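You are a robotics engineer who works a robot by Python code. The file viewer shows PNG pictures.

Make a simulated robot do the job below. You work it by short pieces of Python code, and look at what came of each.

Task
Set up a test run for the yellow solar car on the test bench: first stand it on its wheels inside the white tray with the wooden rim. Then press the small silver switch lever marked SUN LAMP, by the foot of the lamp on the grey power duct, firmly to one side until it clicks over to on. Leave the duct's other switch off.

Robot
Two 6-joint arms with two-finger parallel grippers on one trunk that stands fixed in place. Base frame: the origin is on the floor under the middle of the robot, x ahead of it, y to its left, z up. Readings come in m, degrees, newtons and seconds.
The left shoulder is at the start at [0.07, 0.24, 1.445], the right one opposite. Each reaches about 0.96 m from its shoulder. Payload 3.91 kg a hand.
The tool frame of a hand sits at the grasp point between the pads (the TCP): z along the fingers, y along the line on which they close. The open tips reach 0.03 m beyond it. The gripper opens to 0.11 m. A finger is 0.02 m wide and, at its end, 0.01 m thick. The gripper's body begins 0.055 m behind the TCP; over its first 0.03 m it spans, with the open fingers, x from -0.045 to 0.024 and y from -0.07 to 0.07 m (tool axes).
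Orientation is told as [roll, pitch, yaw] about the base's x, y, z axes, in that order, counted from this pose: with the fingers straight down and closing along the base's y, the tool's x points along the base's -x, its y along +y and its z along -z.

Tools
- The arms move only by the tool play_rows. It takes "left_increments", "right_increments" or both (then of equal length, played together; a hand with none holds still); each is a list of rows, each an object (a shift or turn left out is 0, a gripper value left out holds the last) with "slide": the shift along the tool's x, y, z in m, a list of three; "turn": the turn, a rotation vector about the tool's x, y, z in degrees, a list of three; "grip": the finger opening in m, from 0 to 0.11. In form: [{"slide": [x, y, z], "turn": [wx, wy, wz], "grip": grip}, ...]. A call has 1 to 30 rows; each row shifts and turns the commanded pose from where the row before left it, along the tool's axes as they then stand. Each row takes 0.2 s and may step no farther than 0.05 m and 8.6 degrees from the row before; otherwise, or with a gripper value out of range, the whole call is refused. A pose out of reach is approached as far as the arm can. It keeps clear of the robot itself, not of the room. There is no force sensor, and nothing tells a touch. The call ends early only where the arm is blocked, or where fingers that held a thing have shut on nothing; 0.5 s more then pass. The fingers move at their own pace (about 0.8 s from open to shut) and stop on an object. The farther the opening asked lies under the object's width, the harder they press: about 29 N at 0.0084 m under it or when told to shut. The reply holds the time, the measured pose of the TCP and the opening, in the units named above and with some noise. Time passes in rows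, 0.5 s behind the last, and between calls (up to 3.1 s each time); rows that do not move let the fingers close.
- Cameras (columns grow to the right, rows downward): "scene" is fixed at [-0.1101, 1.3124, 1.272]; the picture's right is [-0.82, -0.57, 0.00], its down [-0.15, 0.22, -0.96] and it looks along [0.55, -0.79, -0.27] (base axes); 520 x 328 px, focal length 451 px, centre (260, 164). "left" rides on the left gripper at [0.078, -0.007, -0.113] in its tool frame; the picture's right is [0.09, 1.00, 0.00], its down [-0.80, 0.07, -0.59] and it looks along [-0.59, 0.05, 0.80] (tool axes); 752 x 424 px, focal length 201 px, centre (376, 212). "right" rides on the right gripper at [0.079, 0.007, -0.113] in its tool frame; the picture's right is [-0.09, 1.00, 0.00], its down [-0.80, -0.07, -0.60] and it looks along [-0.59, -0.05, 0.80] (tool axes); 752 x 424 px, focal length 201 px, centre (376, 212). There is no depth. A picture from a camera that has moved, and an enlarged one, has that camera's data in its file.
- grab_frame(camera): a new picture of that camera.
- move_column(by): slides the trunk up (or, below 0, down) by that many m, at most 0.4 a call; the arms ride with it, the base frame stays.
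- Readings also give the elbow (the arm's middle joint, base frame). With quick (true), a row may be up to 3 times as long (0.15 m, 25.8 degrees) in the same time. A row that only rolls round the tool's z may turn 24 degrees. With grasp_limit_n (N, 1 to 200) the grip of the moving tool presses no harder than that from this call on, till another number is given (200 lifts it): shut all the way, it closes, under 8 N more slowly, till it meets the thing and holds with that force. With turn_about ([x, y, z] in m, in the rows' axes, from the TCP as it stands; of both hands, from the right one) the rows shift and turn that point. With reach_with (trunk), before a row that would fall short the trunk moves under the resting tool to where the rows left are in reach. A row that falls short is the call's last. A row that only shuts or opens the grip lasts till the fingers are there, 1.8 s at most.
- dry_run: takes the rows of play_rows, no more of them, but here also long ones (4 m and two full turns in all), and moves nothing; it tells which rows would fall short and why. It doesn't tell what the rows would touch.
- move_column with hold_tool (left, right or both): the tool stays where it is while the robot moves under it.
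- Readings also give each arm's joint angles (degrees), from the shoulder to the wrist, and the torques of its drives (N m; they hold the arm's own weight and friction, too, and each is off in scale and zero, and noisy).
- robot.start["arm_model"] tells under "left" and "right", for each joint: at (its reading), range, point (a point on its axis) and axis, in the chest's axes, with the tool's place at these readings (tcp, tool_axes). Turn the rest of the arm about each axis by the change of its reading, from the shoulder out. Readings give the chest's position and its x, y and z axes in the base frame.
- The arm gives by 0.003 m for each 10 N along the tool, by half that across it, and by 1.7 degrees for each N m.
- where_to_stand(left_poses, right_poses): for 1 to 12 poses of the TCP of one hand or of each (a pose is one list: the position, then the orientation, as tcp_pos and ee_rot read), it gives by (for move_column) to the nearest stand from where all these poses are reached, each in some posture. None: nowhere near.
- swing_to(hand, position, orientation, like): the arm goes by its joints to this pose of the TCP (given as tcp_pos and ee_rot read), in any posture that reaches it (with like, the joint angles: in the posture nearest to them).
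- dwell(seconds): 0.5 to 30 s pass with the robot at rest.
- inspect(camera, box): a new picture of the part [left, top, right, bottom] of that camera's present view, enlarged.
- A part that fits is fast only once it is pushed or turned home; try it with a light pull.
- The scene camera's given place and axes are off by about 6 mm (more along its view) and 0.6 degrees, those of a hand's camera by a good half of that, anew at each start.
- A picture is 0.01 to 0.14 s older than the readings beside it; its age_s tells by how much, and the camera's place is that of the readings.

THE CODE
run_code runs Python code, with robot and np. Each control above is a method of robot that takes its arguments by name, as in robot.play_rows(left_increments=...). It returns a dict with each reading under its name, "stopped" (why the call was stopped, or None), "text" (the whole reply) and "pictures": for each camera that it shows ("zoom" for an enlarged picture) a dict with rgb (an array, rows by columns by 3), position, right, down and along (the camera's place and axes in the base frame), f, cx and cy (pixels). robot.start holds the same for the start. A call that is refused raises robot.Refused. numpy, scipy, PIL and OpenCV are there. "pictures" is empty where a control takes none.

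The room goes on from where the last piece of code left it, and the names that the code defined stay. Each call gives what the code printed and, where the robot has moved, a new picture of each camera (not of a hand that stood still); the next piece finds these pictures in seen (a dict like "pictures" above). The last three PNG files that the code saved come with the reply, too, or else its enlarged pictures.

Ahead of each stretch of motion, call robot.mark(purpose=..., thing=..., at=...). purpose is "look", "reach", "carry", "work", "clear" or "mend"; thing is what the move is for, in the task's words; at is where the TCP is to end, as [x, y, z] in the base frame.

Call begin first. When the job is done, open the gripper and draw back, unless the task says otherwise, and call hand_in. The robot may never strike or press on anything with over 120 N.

Request:
begin()

```text
The code runs in /workdir/runs/start0.
time: 0.0
left_tcp_pos: [0.3005, 0.4003, 1.0883]
left_ee_rot: [-0.1, 0.1, 0.0]
left_width: 0.11
left_joint angles: [-31.1, 81.6, 0.0, 136.9, 61.3, -74.8, 48.5]
left_joint torques: [5.4, 14.17, -0.32, 3.9, 0.05, -0.06, -0.01]
left_elbow: [0.0554, 0.6469, 1.3855]
right_tcp_pos: [0.7247, -0.2387, 1.1027]
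right_ee_rot: [-0.1, 0.0, -0.1]
right_width: 0.11
right_joint angles: [46.3, 0.0, 0.0, 66.0, 0.1, -112.3, 0.0]
right_joint torques: [28.58, -0.23, -0.53, 7.16, 0.13, 0.09, 0.24]
right_elbow: [0.3778, -0.2395, 1.1766]
trunk travel left (down, up): [-0.94, 0.0]
chest position: [0.0049, 0.0013, 1.4455]
chest axes: [[1.0, 0.0, -0.0027], [0.0, 1.0, -0.0013], [0.0027, 0.0013, 1.0]]
at 0 s; pictures: scene, right, left
```

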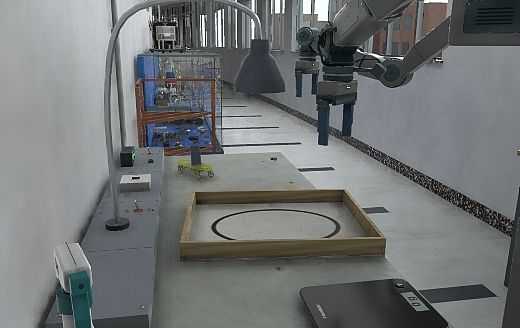

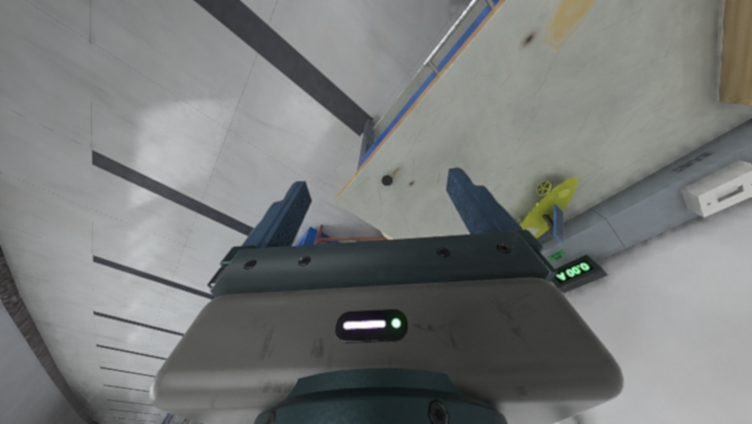

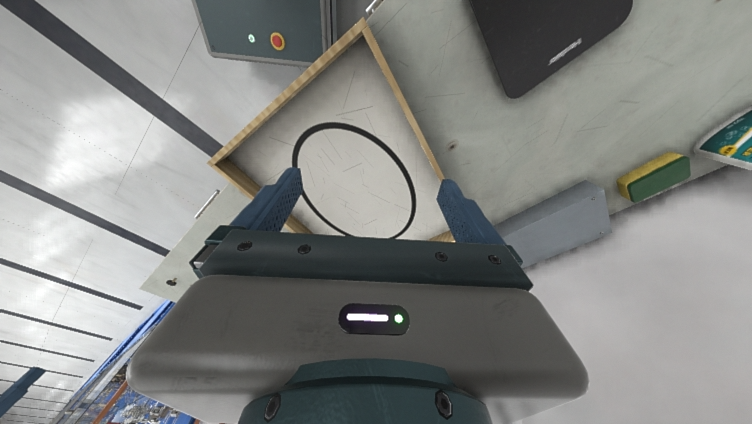

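```python
print(robot.start.keys())
print(robot.start['text'])
print(robot.start['arm_model'])
for k,p in robot.start['pictures'].items():
    print(k,{a:b for a,b in p.items() if a!='rgb'})
from PIL import Image
def sv(p,name): Image.fromarray(np.asarray(p['rgb']).astype(np.uint8)).save(name)
z1=robot.inspect(camera='scene',box=[165,130,235,190])['pictures']['zoom']
z2=robot.inspect(camera='scene',box=[95,135,185,240])['pictures']['zoom']
z3=robot.inspect(camera='right',box=[490,150,630,300])['pictures']['zoom']
for z in (z1,z2,z3): print(z['rgb'].shape,{a:b for a,b in z.items() if a!='rgb'})
```

```text
dict_keys(['stopped', 'text', 'time', 'left_tcp_pos', 'left_ee_rot', 'left_width', 'left_joint angles', 'left_joint torques', 'left_elbow', 'right_tcp_pos', 'right_ee_rot', 'right_width', 'right_joint angles', 'right_joint torques', 'right_elbow', 'trunk travel left (down, up)', 'chest position', 'chest axes', 'pictures', 'arm_model'])
time: 0.0
left_tcp_pos: [0.3005, 0.4003, 1.0883]
left_ee_rot: [-0.1, 0.1, 0.0]
left_width: 0.11
left_joint angles: [-31.1, 81.6, 0.0, 136.9, 61.3, -74.8, 48.5]
left_joint torques: [5.4, 14.17, -0.32, 3.9, 0.05, -0.06, -0.01]
left_elbow: [0.0554, 0.6469, 1.3855]
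right_tcp_pos: [0.7247, -0.2387, 1.1027]
right_ee_rot: [-0.1, 0.0, -0.1]
right_width: 0.11
right_joint angles: [46.3, 0.0, 0.0, 66.0, 0.1, -112.3, 0.0]
right_joint torques: [28.58, -0.23, -0.53, 7.16, 0.13, 0.09, 0.24]
right_elbow: [0.3778, -0.2395, 1.1766]
trunk travel left (down, up): [-0.94, 0.0]
chest position: [0.0049, 0.0013, 1.4455]
chest axes: [[1.0, 0.0, -0.0027], [0.0, 1.0, -0.0013], [0.0027, 0.0013, 1.0]]
{'left': {'at': [-31.13, 81.64, 0.0, 136.93, 61.31, -74.77, 48.52], 'range': [[-66.0, 170.0], [-23.0, 147.0], [0.0, 0.0], [2.0, 144.0], [-164.0, 164.0], [-115.0, 115.0], [-172.0, 172.0]], 'point': [[0.0661, 0.1639, 0.0011], [0.0661, 0.2381, 0.0012], [0.0569, 0.3598, -0.014], [0.0526, 0.6439, -0.0597], [0.1378, 0.5742, -0.099], [0.2946, 0.3973, -0.163], [0.2947, 0.3974, -0.218]], 'axis': [[0.0, -1.0, -0.0013], [0.8573, 0.0007, -0.5148], [0.0, 0.0, 0.0], [-0.5093, -0.1443, -0.8484], [-0.6401, 0.7224, 0.2614], [-0.7491, -0.6625, -0.0035], [-0.0035, -0.0013, 1.0]], 'slides': [False, False, False, False, False, False, False], 'tcp': [0.2952, 0.3975, -0.353], 'tool_axes': [[-1.0, -0.0002, -0.0035], [-0.0002, 1.0, 0.0013], [0.0035, 0.0013, -1.0]]}, 'right': {'at': [46.35, 0.04, 0.0, 66.0, 0.05, -112.25, 0.02], 'range': [[-66.0, 170.0], [-23.0, 147.0], [0.0, 0.0], [2.0, 144.0], [-164.0, 164.0], [-115.0, 115.0], [-172.0, 172.0]], 'point': [[0.0661, -0.1677, 0.0007], [0.0661, -0.2419, 0.0006], [0.1554, -0.2418, -0.0841], [0.3773, -0.2418, -0.2672], [0.4914, -0.2419, -0.2415], [0.7176, -0.242, -0.1478], [0.7178, -0.2419, -0.2028]], 'axis': [[0.0, -1.0, -0.0013], [-0.6883, 0.0009, -0.7254], [0.0, 0.0, 0.0], [-0.0005, -1.0, -0.0008], [0.9238, -0.0008, 0.3828], [-0.0001, -1.0, -0.0017], [0.0044, 0.0017, -1.0]], 'slides': [False, False, False, False, False, False, False], 'tcp':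 [0.7184, -0.2417, -0.3378], 'tool_axes': [[-1.0, 0.0005, -0.0044], [0.0005, 1.0, 0.0017], [0.0044, 0.0017, -1.0]]}}
scene {'position': array([-0.1101,  1.3124,  1.272 ]), 'right': array([-0.8222, -0.5692,  0.    ]), 'down': array([-0.1518,  0.2192, -0.9638]), 'along': array([ 0.5486, -0.7924, -0.2666]), 'f': 450.6, 'cx': 260.0, 'cy': 164.0, 'age_s': 0.03}
right {'position': array([ 0.6461, -0.2319,  1.2156]), 'right': array([ 8.880e-02,  9.961e-01, -9.000e-04]), 'down': array([ 0.8017, -0.0709,  0.5935]), 'along': array([ 0.5911, -0.0534, -0.8048]), 'f': 201.0, 'cx': 376.0, 'cy': 212.0, 'age_s': 0.034}
left {'position': array([0.2223, 0.3937, 1.2007]), 'right': array([-8.750e-02,  9.962e-01, -4.000e-04]), 'down': array([0.8025, 0.0707, 0.5924]), 'along': array([ 0.5901,  0.0515, -0.8056]), 'f': 201.0, 'cx': 376.0, 'cy': 212.0, 'age_s': 0.047}
(328, 520, 3) {'position': array([-0.1101,  1.3124,  1.272 ]), 'right': array([-0.8222, -0.5692,  0.    ]), 'down': array([-0.1518,  0.2192, -0.9638]), 'along': array([ 0.5486, -0.7924, -0.2666]), 'f': 2463.2, 'cx': 588.0, 'cy': 185.9, 'age_s': 0.03}
(328, 520, 3) {'position': array([-0.1101,  1.3124,  1.272 ]), 'right': array([-0.8222, -0.5692,  0.    ]), 'down': array([-0.1518,  0.2192, -0.9638]), 'along': array([ 0.5486, -0.7924, -0.2666]), 'f': 1407.5, 'cx': 634.9, 'cy': 90.6, 'age_s': 0.03}
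(424, 752, 3) {'position': array([ 0.6461, -0.2319,  1.2156]), 'right': array([ 8.880e-02,  9.961e-01, -9.000e-04]), 'down': array([ 0.8017, -0.0709,  0.5935]), 'along': array([ 0.5911, -0.0534, -0.8048]), 'f': 568.3, 'cx': -144.1, 'cy': 175.3, 'age_s': 0.034}
at 0 s; pictures: 002_zoom.png, 003_zoom.png, 004_zoom.png
```

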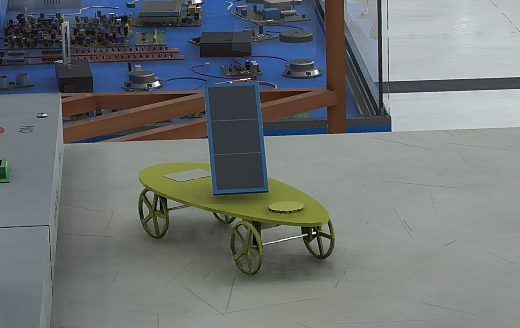

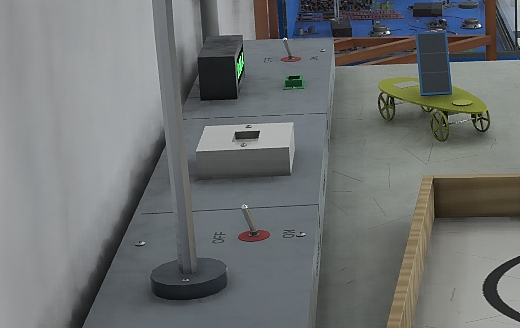

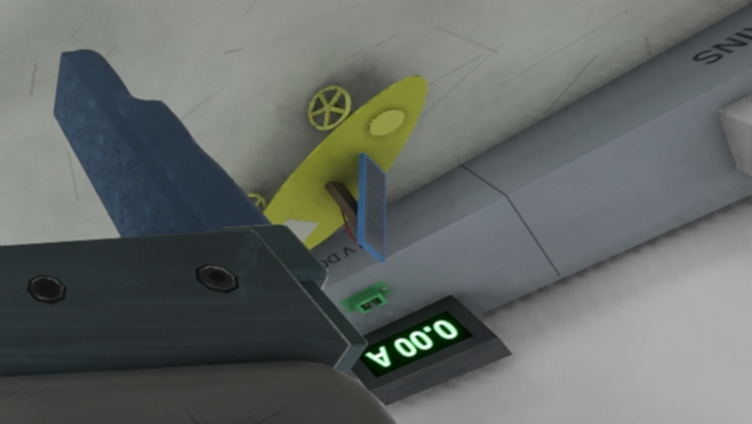

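```python
Z={}
def insp(cam,box,name=None,scale=1):
    z=robot.inspect(camera=cam,box=box)['pictures']['zoom']
    if name:
        Z[name]=z
        im=Image.fromarray(np.asarray(z['rgb']).astype(np.uint8))
        if scale!=1: im=im.resize((int(im.width*scale),int(im.height*scale)),Image.LANCZOS)
        im.save(name+'.png')
    return z
Z['car_s']=z1;Z['duct_s']=z2;Z['car_r']=z3
insp('scene',[100,185,170,235],'sw_s',2)
insp('scene',[170,175,400,275],'tray_s',2)
insp('scene',[90,0,390,200],'lamp_s',2)
```

```text
at 0 s; pictures: sw_s.png, tray_s.png, lamp_s.png
```

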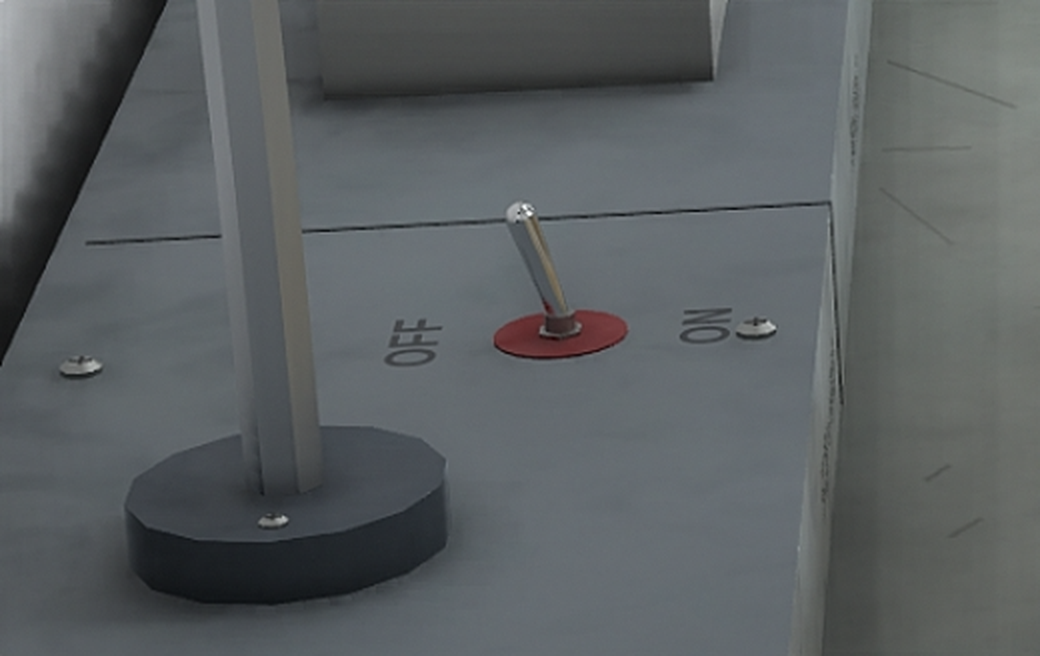

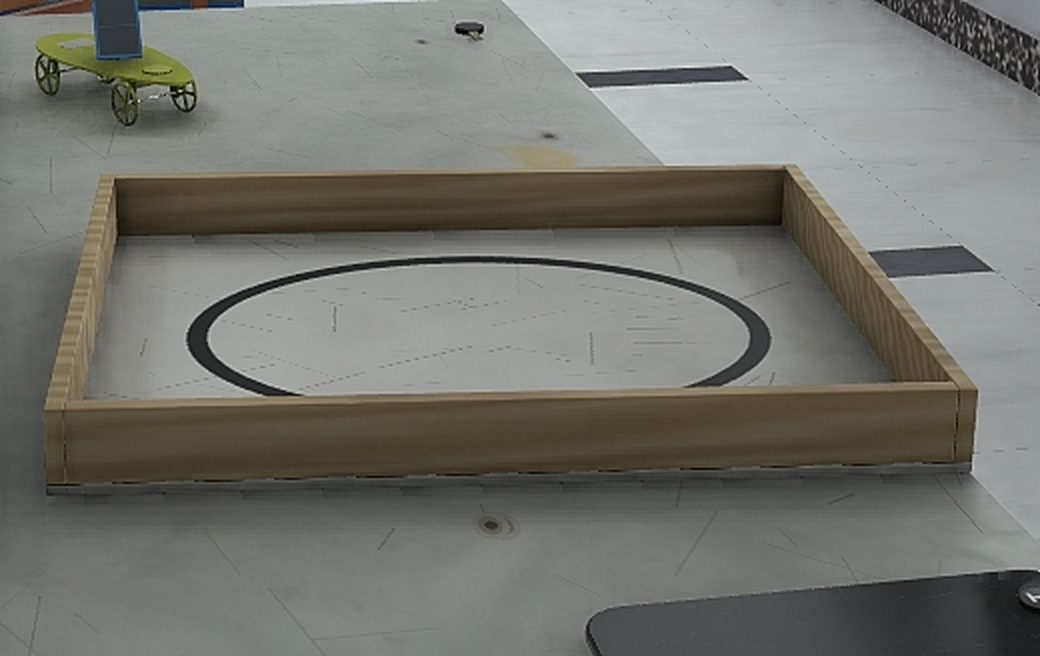

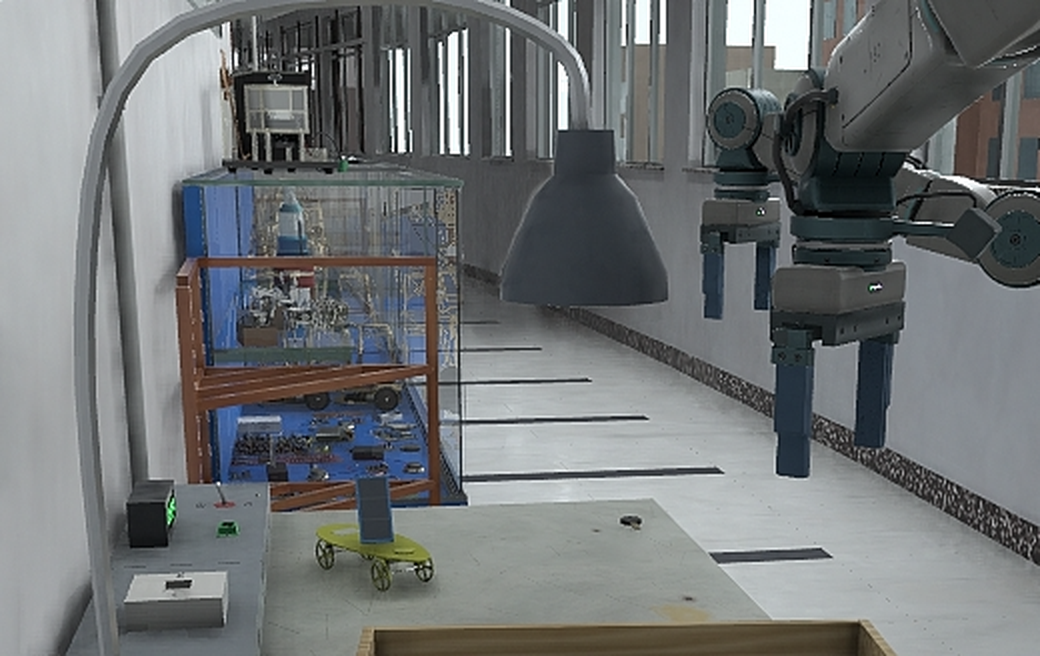

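```python
insp('left',[190,0,480,250],'tray_l',1.5)
insp('right',[320,0,752,244],'bench_r',1.5)
insp('right',[510,165,600,250],'car_r2',1.5)
for k,z in Z.items(): print(k,z['f'],z['cx'],z['cy'])
```

```text
car_s 2463.2 588.0 185.9
duct_s 1407.5 634.9 90.6
car_r 568.3 -144.1 175.3
sw_s 2955.8 1080.0 -137.8
tray_s 1018.7 203.5 26.1
lamp_s 739.0 292.8 269.0
tray_l 341.0 445.5 359.6
bench_r 349.3 98.6 368.4
car_r2 1002.8 -516.9 234.4
at 0 s; pictures: tray_l.png, bench_r.png, car_r2.png
```

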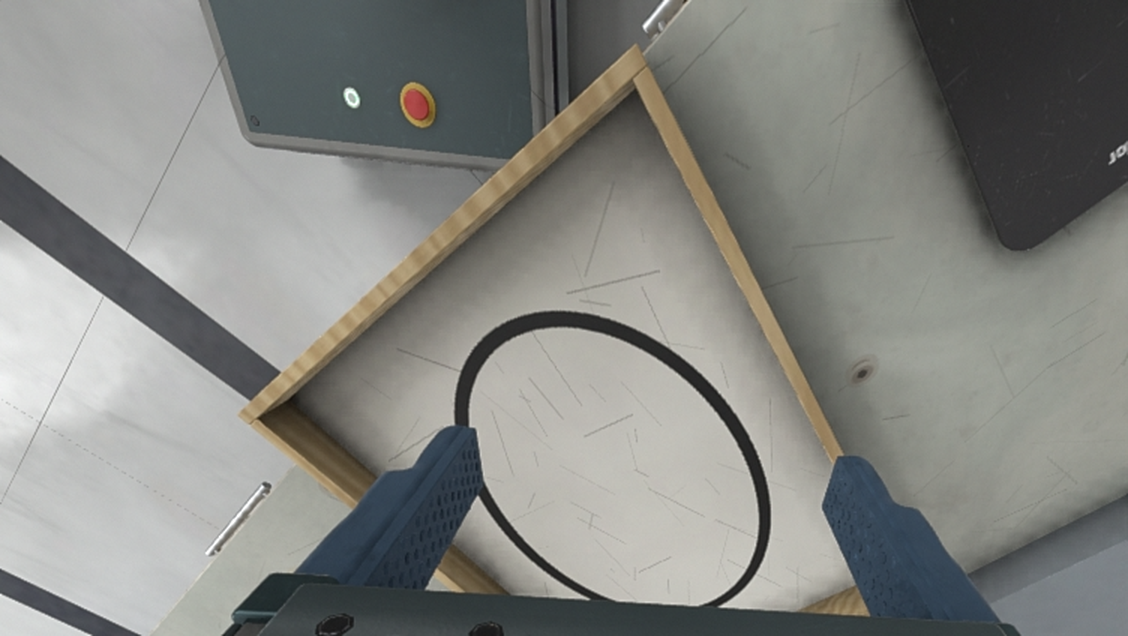

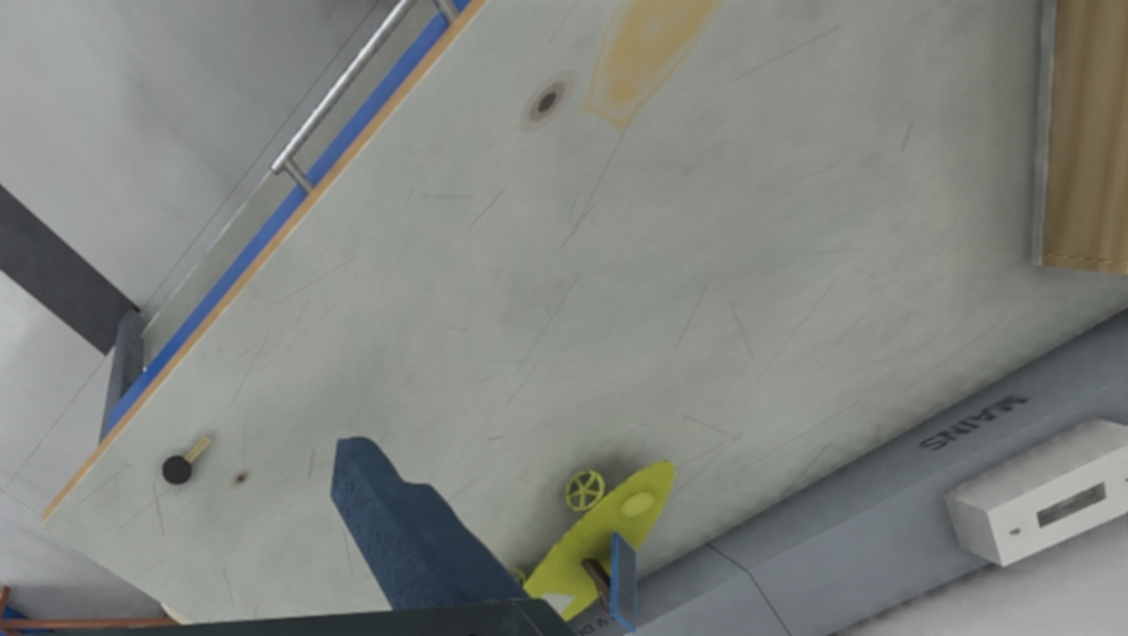

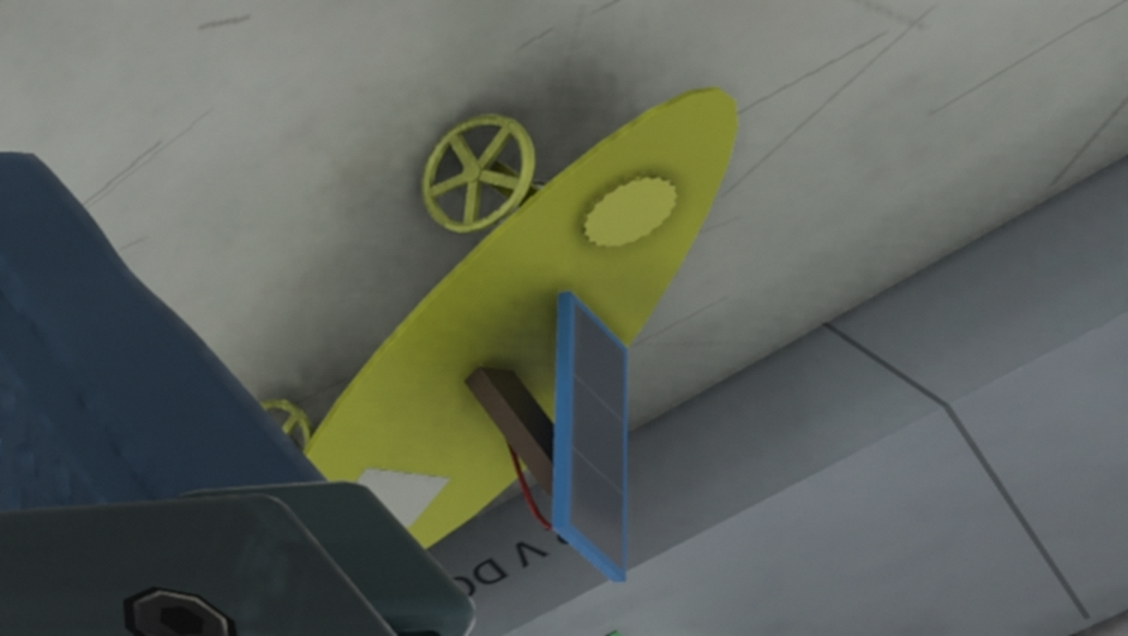

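```python
np.set_printoptions(precision=4,suppress=True)
SC={'car_s':1,'duct_s':1,'car_r':1,'sw_s':2,'tray_s':2,'lamp_s':2,'tray_l':1.5,'bench_r':1.5,'car_r2':1.5}
def ray(name,u,v):
    z=Z[name]; s=SC.get(name,1)
    u=u/s; v=v/s
    d=np.array(z['along'])+np.array(z['right'])*(u-z['cx'])/z['f']+np.array(z['down'])*(v-z['cy'])/z['f']
    return np.array(z['position']),d/np.linalg.norm(d)
def tri(*obs):
    A=np.zeros((3,3));b=np.zeros(3);rs=[ray(*o) for o in obs]
    for p,d in rs:
        M=np.eye(3)-np.outer(d,d);A+=M;b+=M@p
    x=np.linalg.solve(A,b)
    return x,[round(float(np.linalg.norm(np.cross(x-p,d))),4) for p,d in rs]
def onz(name,u,v,zz):
    p,d=ray(name,u,v);return p+d*(zz-p[2])/d[2]
def proj(name,x):
    z=Z[name]; s=SC.get(name,1); q=np.array(x)-z['position']
    w=q@z['along']; return np.array([z['cx']+z['f']*(q@z['right'])/w, z['cy']+z['f']*(q@z['down'])/w])*s
print('burn near',tri(('tray_s',490,525),('tray_l',862,373)))
print('burn far',tri(('tray_s',549,135),('bench_r',547,101)))
print('burn far2',tri(('tray_s',421,41),('bench_r',240,478)))
print('tray top near right',tri(('tray_s',977,389),('tray_l',637,44)))
print('tray top far right',tri(('tray_s',795,165),('tray_l',239,414)))
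print('gear',tri(('car_s',286,206),('car_r2',630,212)))
print('panel TL',tri(('car_s',205,84),('car_r2',625,581)))
print('panel TR',tri(('car_s',259,82),('car_r2',567,528)))
print('panel BL',tri(('car_s',213,194),('car_r2',628,346)))
print('panel BR',tri(('car_s',269,191),('car_r2',572,293)))
print('wheel hub',tri(('car_s',319,233),('car_r2',476,174)))
print('label',tri(('car_s',197,168),('car_r2',366,469)))
```

```text
burn near (array([0.3514, 0.5639, 0.7907]), [0.0077, 0.0077])
burn far (array([0.6427, 0.0196, 0.7912]), [0.0081, 0.0081])
burn far2 (array([ 0.8909, -0.1654,  0.7855]), [0.0063, 0.0063])
tray top near right (array([0.182 , 0.3762, 0.8388]), [0.0078, 0.0078])
tray top far right (array([0.4131, 0.0811, 0.8283]), [0.0078, 0.0078])
gear (array([0.9175, 0.1655, 0.8327]), [0.0041, 0.0041])
panel TL (array([1.0001, 0.1511, 0.9008]), [0.0025, 0.0025])
panel TR (array([0.9764, 0.1248, 0.9005]), [0.0022, 0.0022])
panel BL (array([0.9652, 0.1829, 0.8372]), [0.004, 0.004])
panel BR (array([0.9418, 0.1556, 0.8373]), [0.0032, 0.0032])
wheel hub (array([0.9158, 0.1363, 0.8081]), [0.0038, 0.0038])
label (array([1.0244, 0.1311, 0.8299]), [0.0091, 0.0091])
at 0 s; pictures: none, as the robot has not moved
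```

```python
insp('scene',[300,95,380,150],'lf_s',2);SC['lf_s']=2
insp('scene',[275,55,345,100],'rf_s',2);SC['rf_s']=2
insp('scene',[170,140,226,184],'car_s2',2);SC['car_s2']=2
from scipy.spatial.transform import Rotation as Rot
R0=np.diag([-1.,1,-1])
def rpy2R(e): return Rot.from_euler('xyz',e,degrees=True).as_matrix()@R0
def R2rpy(R): return Rot.from_matrix(R@R0.T).as_euler('xyz',degrees=True)
st=robot.start
for h,n in (('left','lf_s'),('right','rf_s')):
    P=np.array(st[h+'_tcp_pos']);R=rpy2R(st[h+'_ee_rot'])
    for y in (.065,.055,-.055,-.065):
        print(h,y,[proj(n,P+R@np.array([x,y,.03])).round(0) for x in (-.01,.01)])
```

```text
left 0.065 [array([330., 580.]), array([432., 594.])]
left 0.055 [array([356., 569.]), array([457., 583.])]
left -0.055 [array([610., 466.]), array([705., 478.])]
left -0.065 [array([631., 458.]), array([726., 469.])]
right 0.065 [array([378., 574.]), array([445., 579.])]
right 0.055 [array([397., 570.]), array([465., 575.])]
right -0.055 [array([598., 531.]), array([663., 535.])]
right -0.065 [array([615., 527.]), array([681., 532.])]
at 0 s; pictures: lf_s.png, rf_s.png, car_s2.png
```

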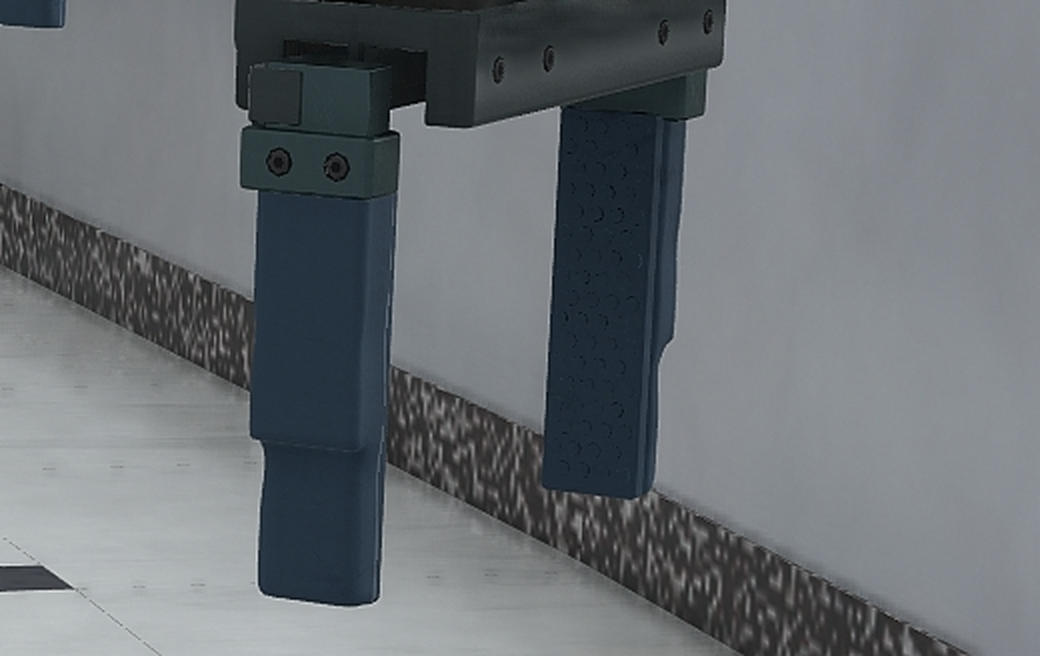

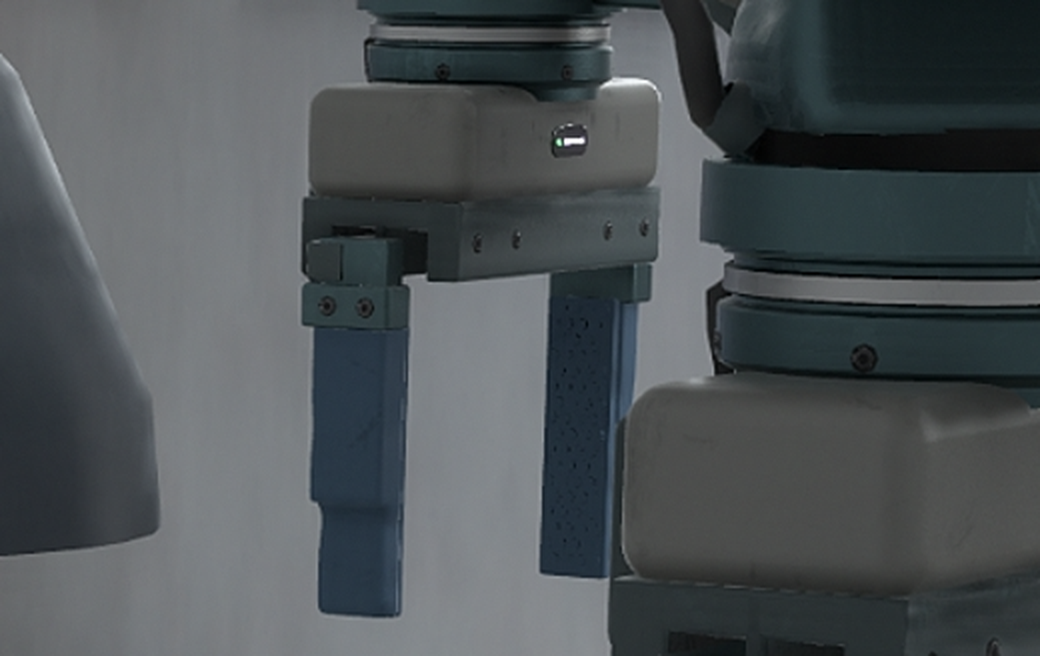

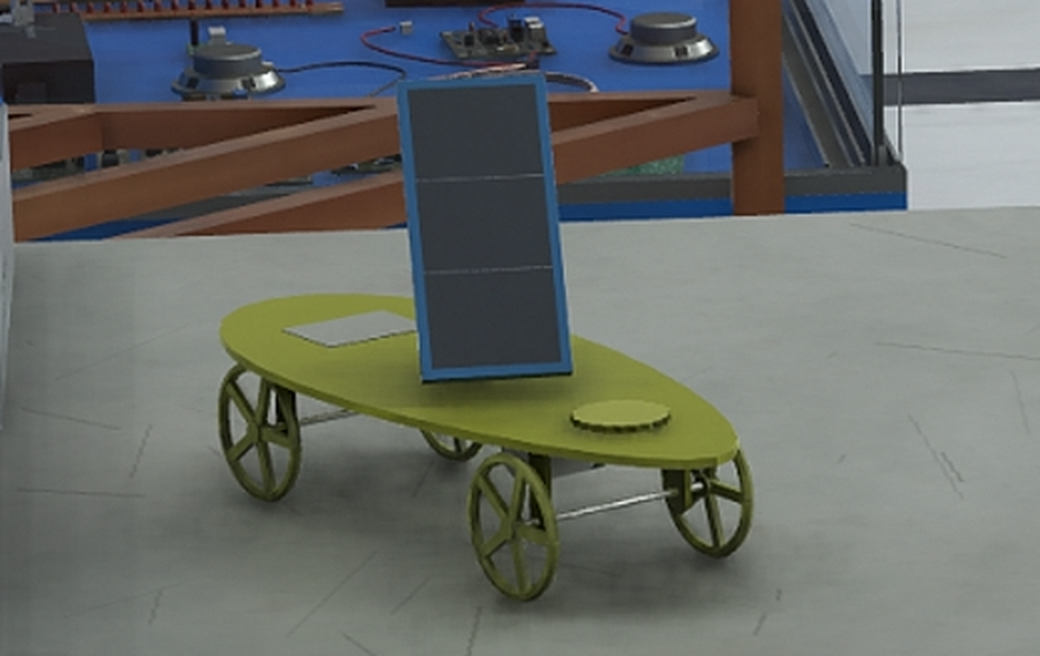

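```python
insp('left',[250,140,500,280],'lf_l',1.5);SC['lf_l']=1.5
insp('right',[250,140,500,280],'rf_r',1.5);SC['rf_r']=1.5
for h,n in (('left','lf_l'),('right','rf_r')):
    P=np.array(st[h+'_tcp_pos']);R=rpy2R(st[h+'_ee_rot'])
    for y in (.065,.055,-.055,-.065):
        print(h,y,[proj(n,P+R@np.array([x,y,.03])).round(0) for x in (-.01,.01)])
insp('scene',[105,135,185,200],'duct_s2',2);SC['duct_s2']=2
```

```text
left 0.065 [array([907., 281.]), array([942., 186.])]
left 0.055 [array([855., 277.]), array([886., 182.])]
left -0.055 [array([260., 233.]), array([246., 130.])]
left -0.065 [array([203., 229.]), array([185., 126.])]
right 0.065 [array([932., 228.]), array([950., 125.])]
right 0.055 [array([876., 233.]), array([890., 130.])]
right -0.055 [array([283., 277.]), array([252., 182.])]
right -0.065 [array([231., 281.]), array([196., 186.])]
at 0 s; pictures: lf_l.png, rf_r.png, duct_s2.png
```

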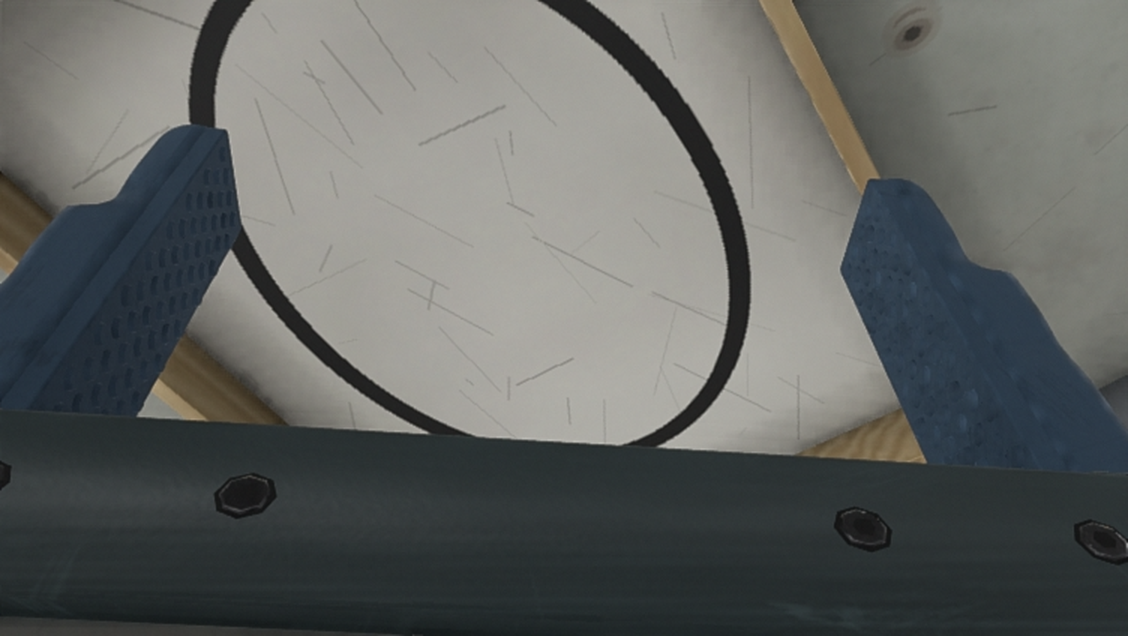

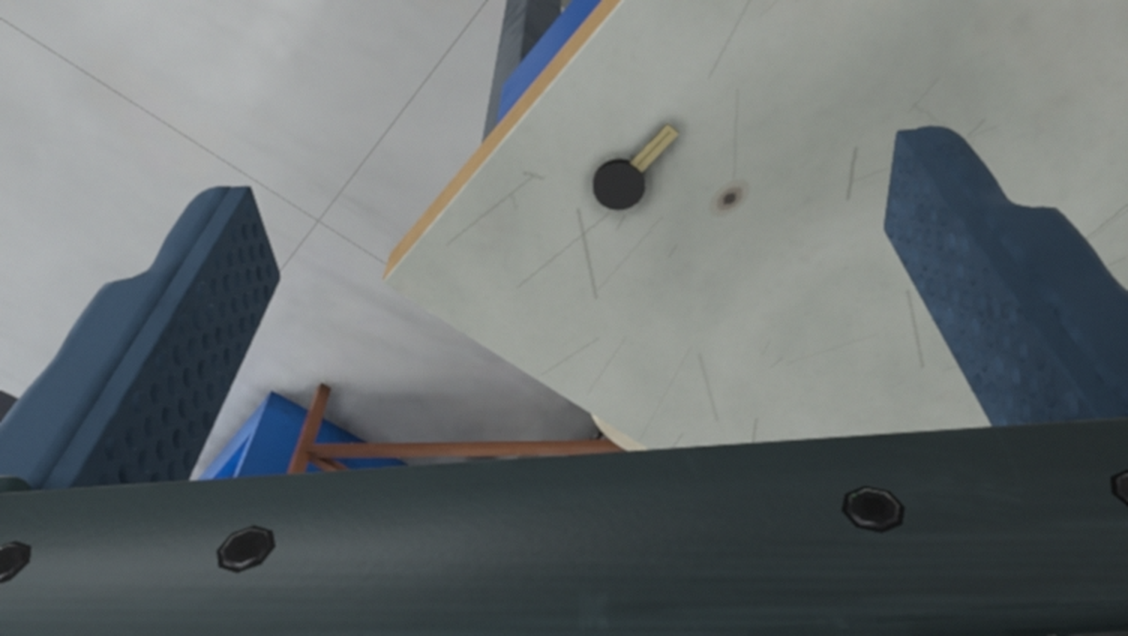

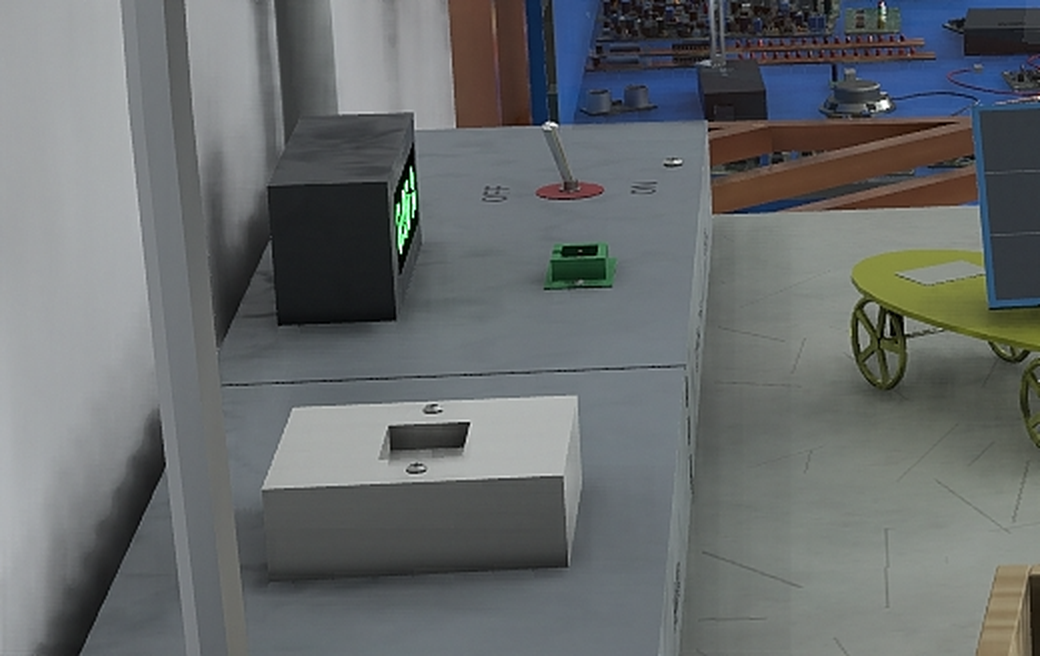

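```python
from scipy.optimize import least_squares
CAM={n:('scene' if n in('car_s','duct_s','sw_s','tray_s','lamp_s','lf_s','rf_s','car_s2','duct_s2') else 'left' if n in('tray_l','lf_l') else 'right') for n in Z}
ERR={c:np.zeros(6) for c in('scene','left','right')}
def insp(cam,box,name,scale=None):
    if scale is None: scale=2 if cam=='scene' else 1.5
    z=robot.inspect(camera=cam,box=box)['pictures']['zoom']
    reg(z,cam,name,scale); return z
def reg(z,cam,name,scale=1,save=True):
    Z[name]=z;CAM[name]=cam;SC[name]=scale
    if save:
        im=Image.fromarray(np.asarray(z['rgb']).astype(np.uint8))
        if scale!=1: im=im.resize((int(im.width*scale),int(im.height*scale)),Image.LANCZOS)
        im.save(name+'.png')
def pose(name):
    z=Z[name];e=ERR[CAM[name]]
    M=np.array([z['right'],z['down'],z['along']]).T
    return np.array(z['position'])+M@e[:3], M@Rot.from_rotvec(e[3:]).as_matrix()
def ray(name,u,v):
    z=Z[name]; s=SC[name];p,M=pose(name)
    d=M@np.array([(u/s-z['cx'])/z['f'],(v/s-z['cy'])/z['f'],1]);return p,d/np.linalg.norm(d)
def proj(name,x):
    z=Z[name]; s=SC[name];p,M=pose(name);q=M.T@(np.array(x)-p)
    return np.array([z['cx']+z['f']*q[0]/q[2],z['cy']+z['f']*q[1]/q[2]])*s
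def tp(h,x,y,z=.03,s=st): return np.array(s[h+'_tcp_pos'])+rpy2R(s[h+'_ee_rot'])@np.array([x,y,z])
KN=[('lf_s',258,594,tp('left',-.01,.065)),('lf_s',361,607,tp('left',.01,.065)),('lf_s',541,488,tp('left',-.01,-.055)),('lf_s',637,500,tp('left',.01,-.055)),
('rf_s',318,613,tp('right',-.01,.065)),('rf_s',385,618,tp('right',.01,.065)),('rf_s',539,573,tp('right',-.01,-.055)),('rf_s',605,578,tp('right',.01,-.055)),
('lf_l',839,272,tp('left',-.01,.055)),('lf_l',868,177,tp('left',.01,.055)),('lf_l',242,229,tp('left',-.01,-.055)),('lf_l',228,127,tp('left',.01,-.055)),
('rf_r',883,230,tp('right',-.01,.055)),('rf_r',896,129,tp('right',.01,.055)),('rf_r',281,277,tp('right',-.01,-.055)),('rf_r',251,184,tp('right',.01,-.055))]
PT={'burn1':[('tray_s',490,525),('tray_l',862,373),('lf_l',912,33)],
'burn2':[('tray_s',549,135),('bench_r',547,101)],
'burn3':[('tray_s',421,41),('bench_r',240,478),('rf_r',729,198)],
'corner':[('lamp_s',652,499),('rf_r',384,279)],
'trNR':[('tray_s',977,389),('tray_l',637,44)],
'trFR':[('tray_s',795,165),('tray_l',239,414)],
'gear':[('car_s2',620,412),('car_r2',631,213)],
'pTL':[('car_s2',398,82),('car_r2',625,581)],
'pTR':[('car_s2',544,74),('car_r2',567,528)],
'pBL':[('car_s2',421,379),('car_r2',629,346)],
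'pBR':[('car_s2',573,371),('car_r2',573,293)],
'hubFL':[('car_s2',712,487),('car_r2',474,174)],
'seam':[('duct_s2',685,366),('car_r2',946,404)],
'sockFR':[('duct_s2',578,396),('bench_r',987,512)],
'sockFL':[('duct_s2',293,407),('bench_r',1003,566)],
}
BENCH=['burn1','burn2','burn3','corner']
def bundle(verbose=True):
    names=list(PT);X0=[tri(*PT[n])[0] for n in names]
    cams=['scene','left','right']
    def res(v):
        for i,c in enumerate(cams): ERR[c]=v[6*i:6*i+6]
        r=[]
        for c in cams:
            k=1 if c=='scene' else .6
            r+=list(ERR[c][:3]/(np.array([.005,.005,.008])*k))+list(ERR[c][3:]/np.radians(.5*k))
        for n,u,vv,x in KN:
            d=np.linalg.norm(x-Z[n]['position']); sig=max(.0007/d*Z[n]['f']*SC[n],2)
            r+=list((proj(n,x)-[u,vv])/sig)
        X=v[19:].reshape(-1,3)
        for nm,x in zip(names,X):
            for n,u,vv in PT[nm]:
                sig=2 if CAM[n]=='scene' else np.hypot(2,.0015*Z[n]['f']*SC[n])
                r+=list((proj(n,x)-[u,vv])/sig)
            if nm in BENCH: r.append((x[2]-v[18])/.0005)
        return np.array(r)
    v0=np.r_[np.concatenate([ERR[c] for c in cams]),.79,np.concatenate(X0)]
    s=least_squares(res,v0,x_scale=.01,loss='soft_l1',f_scale=2)
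    r=res(s.x)
    X=dict(zip(names,s.x[19:].reshape(-1,3)))
    if verbose:
        print('cost',s.cost,'bench',s.x[18])
        for c in cams: print(c,ERR[c][:3],np.degrees(ERR[c][3:]))
        for nm in names: print(nm,X[nm],[(proj(n,X[nm])-[u,vv]).round(1).tolist() for n,u,vv in PT[nm]])
        print([(proj(n,x)-[u,vv]).round(1).tolist() for n,u,vv,x in KN])
    return X,s.x[18]
X,ZB=bundle()
```

```text
cost 7.1892645680215 bench 0.799024075534432
scene [ 0.0069  0.0073 -0.0002] [ 0.5201  0.3596 -0.5334]
left [ 0.0026  0.0007 -0.0003] [-0.0464  0.1427  0.1134]
right [-0.0006 -0.0005  0.002 ] [-0.0996  0.0461  0.0784]
burn1 [0.3428 0.5618 0.7989] [[0.8, -0.2], [0.2, 0.9], [0.5, 0.5]]
burn2 [0.6377 0.0094 0.7991] [[0.2, 1.1], [-0.1, 0.2]]
burn3 [ 0.8779 -0.1702  0.799 ] [[0.6, 0.6], [0.5, 0.3], [-0.2, 0.4]]
corner [ 0.9113 -0.3573  0.799 ] [[1.0, -0.2], [0.4, 0.5]]
trNR [0.1755 0.3772 0.8454] [[-0.9, 0.1], [-0.3, -0.7]]
trFR [0.3969 0.0983 0.8458] [[0.1, 0.0], [0.0, 0.2]]
gear [0.9094 0.1531 0.8399] [[0.1, 0.1], [0.2, 0.5]]
pTL [0.9906 0.1395 0.9067] [[-0.0, -0.0], [-0.0, -0.1]]
pTR [0.967  0.1133 0.9072] [[-0.0, -0.0], [-0.0, -0.1]]
pBL [0.9565 0.1706 0.8441] [[0.5, 0.6], [0.7, 2.1]]
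pBR [0.9327 0.1436 0.8444] [[-0.5, -0.6], [-0.7, -2.1]]
hubFL [0.9067 0.1238 0.8154] [[-0.7, -0.7], [-1.0, -2.9]]
seam [0.9904 0.2826 0.8423] [[0.3, 0.4], [0.3, 1.0]]
sockFR [0.919  0.3933 0.8703] [[-0.1, -0.1], [-0.1, -0.3]]
sockFL [0.9785 0.4531 0.8703] [[0.1, 0.2], [0.2, 0.7]]
[[1.0, 0.2], [-0.7, 1.9], [1.0, -0.3], [-0.1, -0.1], [-0.3, -0.8], [0.2, -0.0], [0.1, -0.2], [-0.6, -0.0], [-1.0, 0.4], [0.1, -0.3], [1.0, 0.3], [0.2, -0.6], [-0.7, 2.1], [0.3, -0.5], [1.1, 0.7], [-0.7, -2.7]]
at 0 s; pictures: none, as the robot has not moved
```

```python
ZD=0.8425
print('tray top corners',[onz('tray_s',u,v,.8456) for u,v in((977,389),(795,165),(102,175),(44,409))])
print('tray floor far corners'); 
for zf in(.800,.803,.806):
    print(zf,[onz('tray_s',u,v,zf) for u,v in((117,236),(781,225),(187,340),(771,338),(470,256))])
print('tray inner top',[onz('tray_s',u,v,.8456) for u,v in((114,179),(784,169))])
print('switch base',onz('sw_s',560,335,ZD),'red',onz('sw_s',494,338,ZD),onz('sw_s',628,329,ZD))
print('lamp foot',onz('sw_s',282,484,ZD+.012),onz('sw_s',128,560,ZD),onz('sw_s',447,530,ZD))
print('seam',onz('sw_s',829,203,ZD),onz('sw_s',86,243,ZD))
print('other sw',onz('duct_s2',570,190,ZD))
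print('OFF/ON',onz('sw_s',413,342,ZD),onz('sw_s',706,325,ZD))
# car
ZC=0.837
out=[(220,327),(240,305),(300,294),(360,294),(580,338),(650,367),(700,398),(738,440),(720,457),(680,462),(600,457),(500,440),(400,415),(300,382),(240,350)]
o1=np.array([onz('car_s2',u,v,ZC) for u,v in out]);print(o1)
out2=[(715,88),(737,110),(730,155),(700,225),(660,300),(630,343),(520,478),(427,547),(310,455),(380,355),(450,280),(540,195),(620,133),(680,100)]
o2=np.array([onz('car_r2',u,v,ZC) for u,v in out2]);print(o2)
print('hubs',[onz('car_s2',u,v,.8165) for u,v in((510,527),(255,433),(712,487))])
print('contacts',[onz('car_s2',u,v,ZB) for u,v in((523,600),(270,501),(718,558),(460,461))])
```

```text
tray top corners [array([0.175 , 0.3773, 0.8456]), array([0.3973, 0.0976, 0.8456]), array([0.7529, 0.3851, 0.8456]), array([0.5328, 0.6641, 0.8456])]
tray floor far corners
0.8 [array([0.7529, 0.3726, 0.8   ]), array([0.4066, 0.093 , 0.8   ]), array([0.6026, 0.4782, 0.8   ]), array([0.3295, 0.2767, 0.8   ]), array([0.5446, 0.2667, 0.8   ])]
0.803 [array([0.7473, 0.3787, 0.803 ]), array([0.4032, 0.1008, 0.803 ]), array([0.598 , 0.4836, 0.803 ]), array([0.3266, 0.2834, 0.803 ]), array([0.5403, 0.2734, 0.803 ])]
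0.806 [array([0.7416, 0.3847, 0.806 ]), array([0.3999, 0.1087, 0.806 ]), array([0.5933, 0.4889, 0.806 ]), array([0.3237, 0.29  , 0.806 ]), array([0.5361, 0.2802, 0.806 ])]
tray inner top [array([0.7412, 0.3865, 0.8456]), array([0.3997, 0.1098, 0.8456])]
switch base [0.7643 0.5797 0.8425] red [0.7734 0.5885 0.8425] [0.756  0.5696 0.8425]
lamp foot [0.7211 0.6801 0.8545] [0.7388 0.7009 0.8425] [0.7037 0.6584 0.8425]
seam [0.7792 0.4942 0.8425] [0.8839 0.6012 0.8425]
other sw [1.2102 0.134  0.8425]
OFF/ON [0.7845 0.5993 0.8425] [0.7452 0.5589 0.8425]
[[1.0493 0.1441 0.837 ]
 [1.0607 0.1253 0.837 ]
 [1.0565 0.1082 0.837 ]
 [1.0443 0.0991 0.837 ]
 [0.9705 0.0986 0.837 ]
 [0.9383 0.1093 0.837 ]
 [0.9098 0.1239 0.837 ]
 [0.8782 0.1471 0.837 ]
 [0.872  0.1608 0.837 ]
 [0.8767 0.1696 0.837 ]
 [0.8944 0.1774 0.837 ]
 [0.9229 0.1803 0.837 ]
 [0.9568 0.1781 0.837 ]
 [0.9967 0.1704 0.837 ]
 [1.0295 0.1573 0.837 ]]
[[0.8714 0.1605 0.837 ]
 [0.879  0.17   0.837 ]
 [0.8938 0.1752 0.837 ]
 [0.9174 0.1782 0.837 ]
 [0.9443 0.1792 0.837 ]
 [0.9605 0.1776 0.837 ]
 [1.0153 0.167  0.837 ]
 [1.0453 0.1483 0.837 ]
 [0.9987 0.094  0.837 ]
 [0.9583 0.102  0.837 ]
 [0.931  0.1127 0.837 ]
 [0.9026 0.127  0.837 ]
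 [0.8836 0.1408 0.837 ]
 [0.8743 0.1526 0.837 ]]
hubs [array([0.9196, 0.1813, 0.8165]), array([1.0253, 0.1574, 0.8165]), array([0.9037, 0.1271, 0.8165])]
contacts [array([0.9165, 0.1809, 0.799 ]), array([1.0229, 0.1555, 0.799 ]), array([0.9021, 0.1273, 0.799 ]), array([1.01  , 0.1007, 0.799 ])]
at 0 s; pictures: none, as the robot has not moved
```

```python
AM=robot.start['arm_model']
def fk(h,q,chest):
    m=AM[h];R=np.eye(3);t=np.zeros(3);pts=[]
    for i in range(7):
        p=np.array(m['point'][i]);a=np.array(m['axis'][i]);pts.append(R@p+t)
        if np.linalg.norm(a)<.5: continue
        Ri=Rot.from_rotvec(a/np.linalg.norm(a)*np.radians(q[i]-m['at'][i])).as_matrix()
        t=R@(p-Ri@p)+t;R=R@Ri
    c=np.array(chest)
    return R@np.array(m['tcp'])+t+c,R@np.array(m['tool_axes']).T,np.array(pts)+c
IDX=[0,1,3,4,5,6]
def ik(h,P,R,chest,q0):
    rg=np.array(AM[h]['range'])[IDX]
    def f(v):
        q=np.zeros(7);q[IDX]=v;p,r,_=fk(h,q,chest)
        return np.r_[(p-P),.2*Rot.from_matrix(r@R.T).as_rotvec()]
    s=least_squares(f,np.clip(np.array(q0)[IDX],rg[:,0]+.01,rg[:,1]-.01),bounds=(rg[:,0],rg[:,1]))
    q=np.zeros(7);q[IDX]=s.x;return q,np.linalg.norm(s.fun)
def toolR(yaw,tilt,roll=0):
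    # fingers tilted by tilt from straight down toward azimuth yaw; roll about tool z
    return Rot.from_euler('z',yaw,degrees=True).as_matrix()@Rot.from_euler('y',-tilt,degrees=True).as_matrix()@R0@Rot.from_euler('z',roll,degrees=True).as_matrix()
import cv2
el=cv2.fitEllipse((np.r_[o1,o2][:,:2]*1000).astype(np.float32));print(el)
for tilt in(30,40,45,50,55,60,70):
  for roll in (0,180):
    R=toolR(-13,tilt,roll);P=np.array([.963,.14,.835])-.015*R[:,2]
    r=robot.where_to_stand(left_poses=[list(P)+list(R2rpy(R))])
    print(tilt,roll,P,r['text'])
# lamp
for u,v in((585,130),(585,300),(500,298),(668,298),(555,130),(614,130),(340,-5)):
    p,d=ray('lamp_s',u,v)
    n=np.array([1,-1,0]);x=p+d*((np.array([.721,.680,0])-p)@n)/(d@n)
    n=np.array([.680-.381,-(.721-.464),0]);x2=p+d*((np.array([.721,.680,0])-p)@n)/(d@n)
    print(u,v,x,x2)
insp('scene',[280,0,520,150],'arm_s')
```

```text
((970.5341186523438, 138.3728790283203), (75.10533905029297, 195.83438110351562), 76.82194519042969)
30 0 [0.9557 0.1417 0.848 ] by: None
30 180 [0.9557 0.1417 0.848 ] by: None
40 0 [0.9536 0.1422 0.8465] by: None
40 180 [0.9536 0.1422 0.8465] by: None
45 0 [0.9527 0.1424 0.8456] by: None
45 180 [0.9527 0.1424 0.8456] by: None
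50 0 [0.9518 0.1426 0.8446] by: None
50 180 [0.9518 0.1426 0.8446] by: None
55 0 [0.951  0.1428 0.8436] by: -0.5
55 180 [0.951  0.1428 0.8436] by: -0.5
60 0 [0.9503 0.1429 0.8425] by: -0.5
60 180 [0.9503 0.1429 0.8425] by: -0.5
70 0 [0.9493 0.1432 0.8401] by: -0.5
70 180 [0.9493 0.1432 0.8401] by: -0.5
585 130 [0.4813 0.4403 1.274 ] [0.4962 0.4185 1.2743]
585 300 [0.4804 0.4394 1.1578] [0.4954 0.4175 1.1551]
500 298 [0.5233 0.4823 1.1597] [0.5364 0.4653 1.1576]
668 298 [0.4376 0.3966 1.1588] [0.4541 0.3695 1.1556]
555 130 [0.4961 0.4551 1.2738] [0.5104 0.435  1.274 ]
614 130 [0.4668 0.4258 1.2743] [0.4824 0.4024 1.2745]
340 -5 [0.5972 0.5562 1.3572] [0.6063 0.5465 1.3584]
at 0 s; pictures: scene, arm_s.png
```

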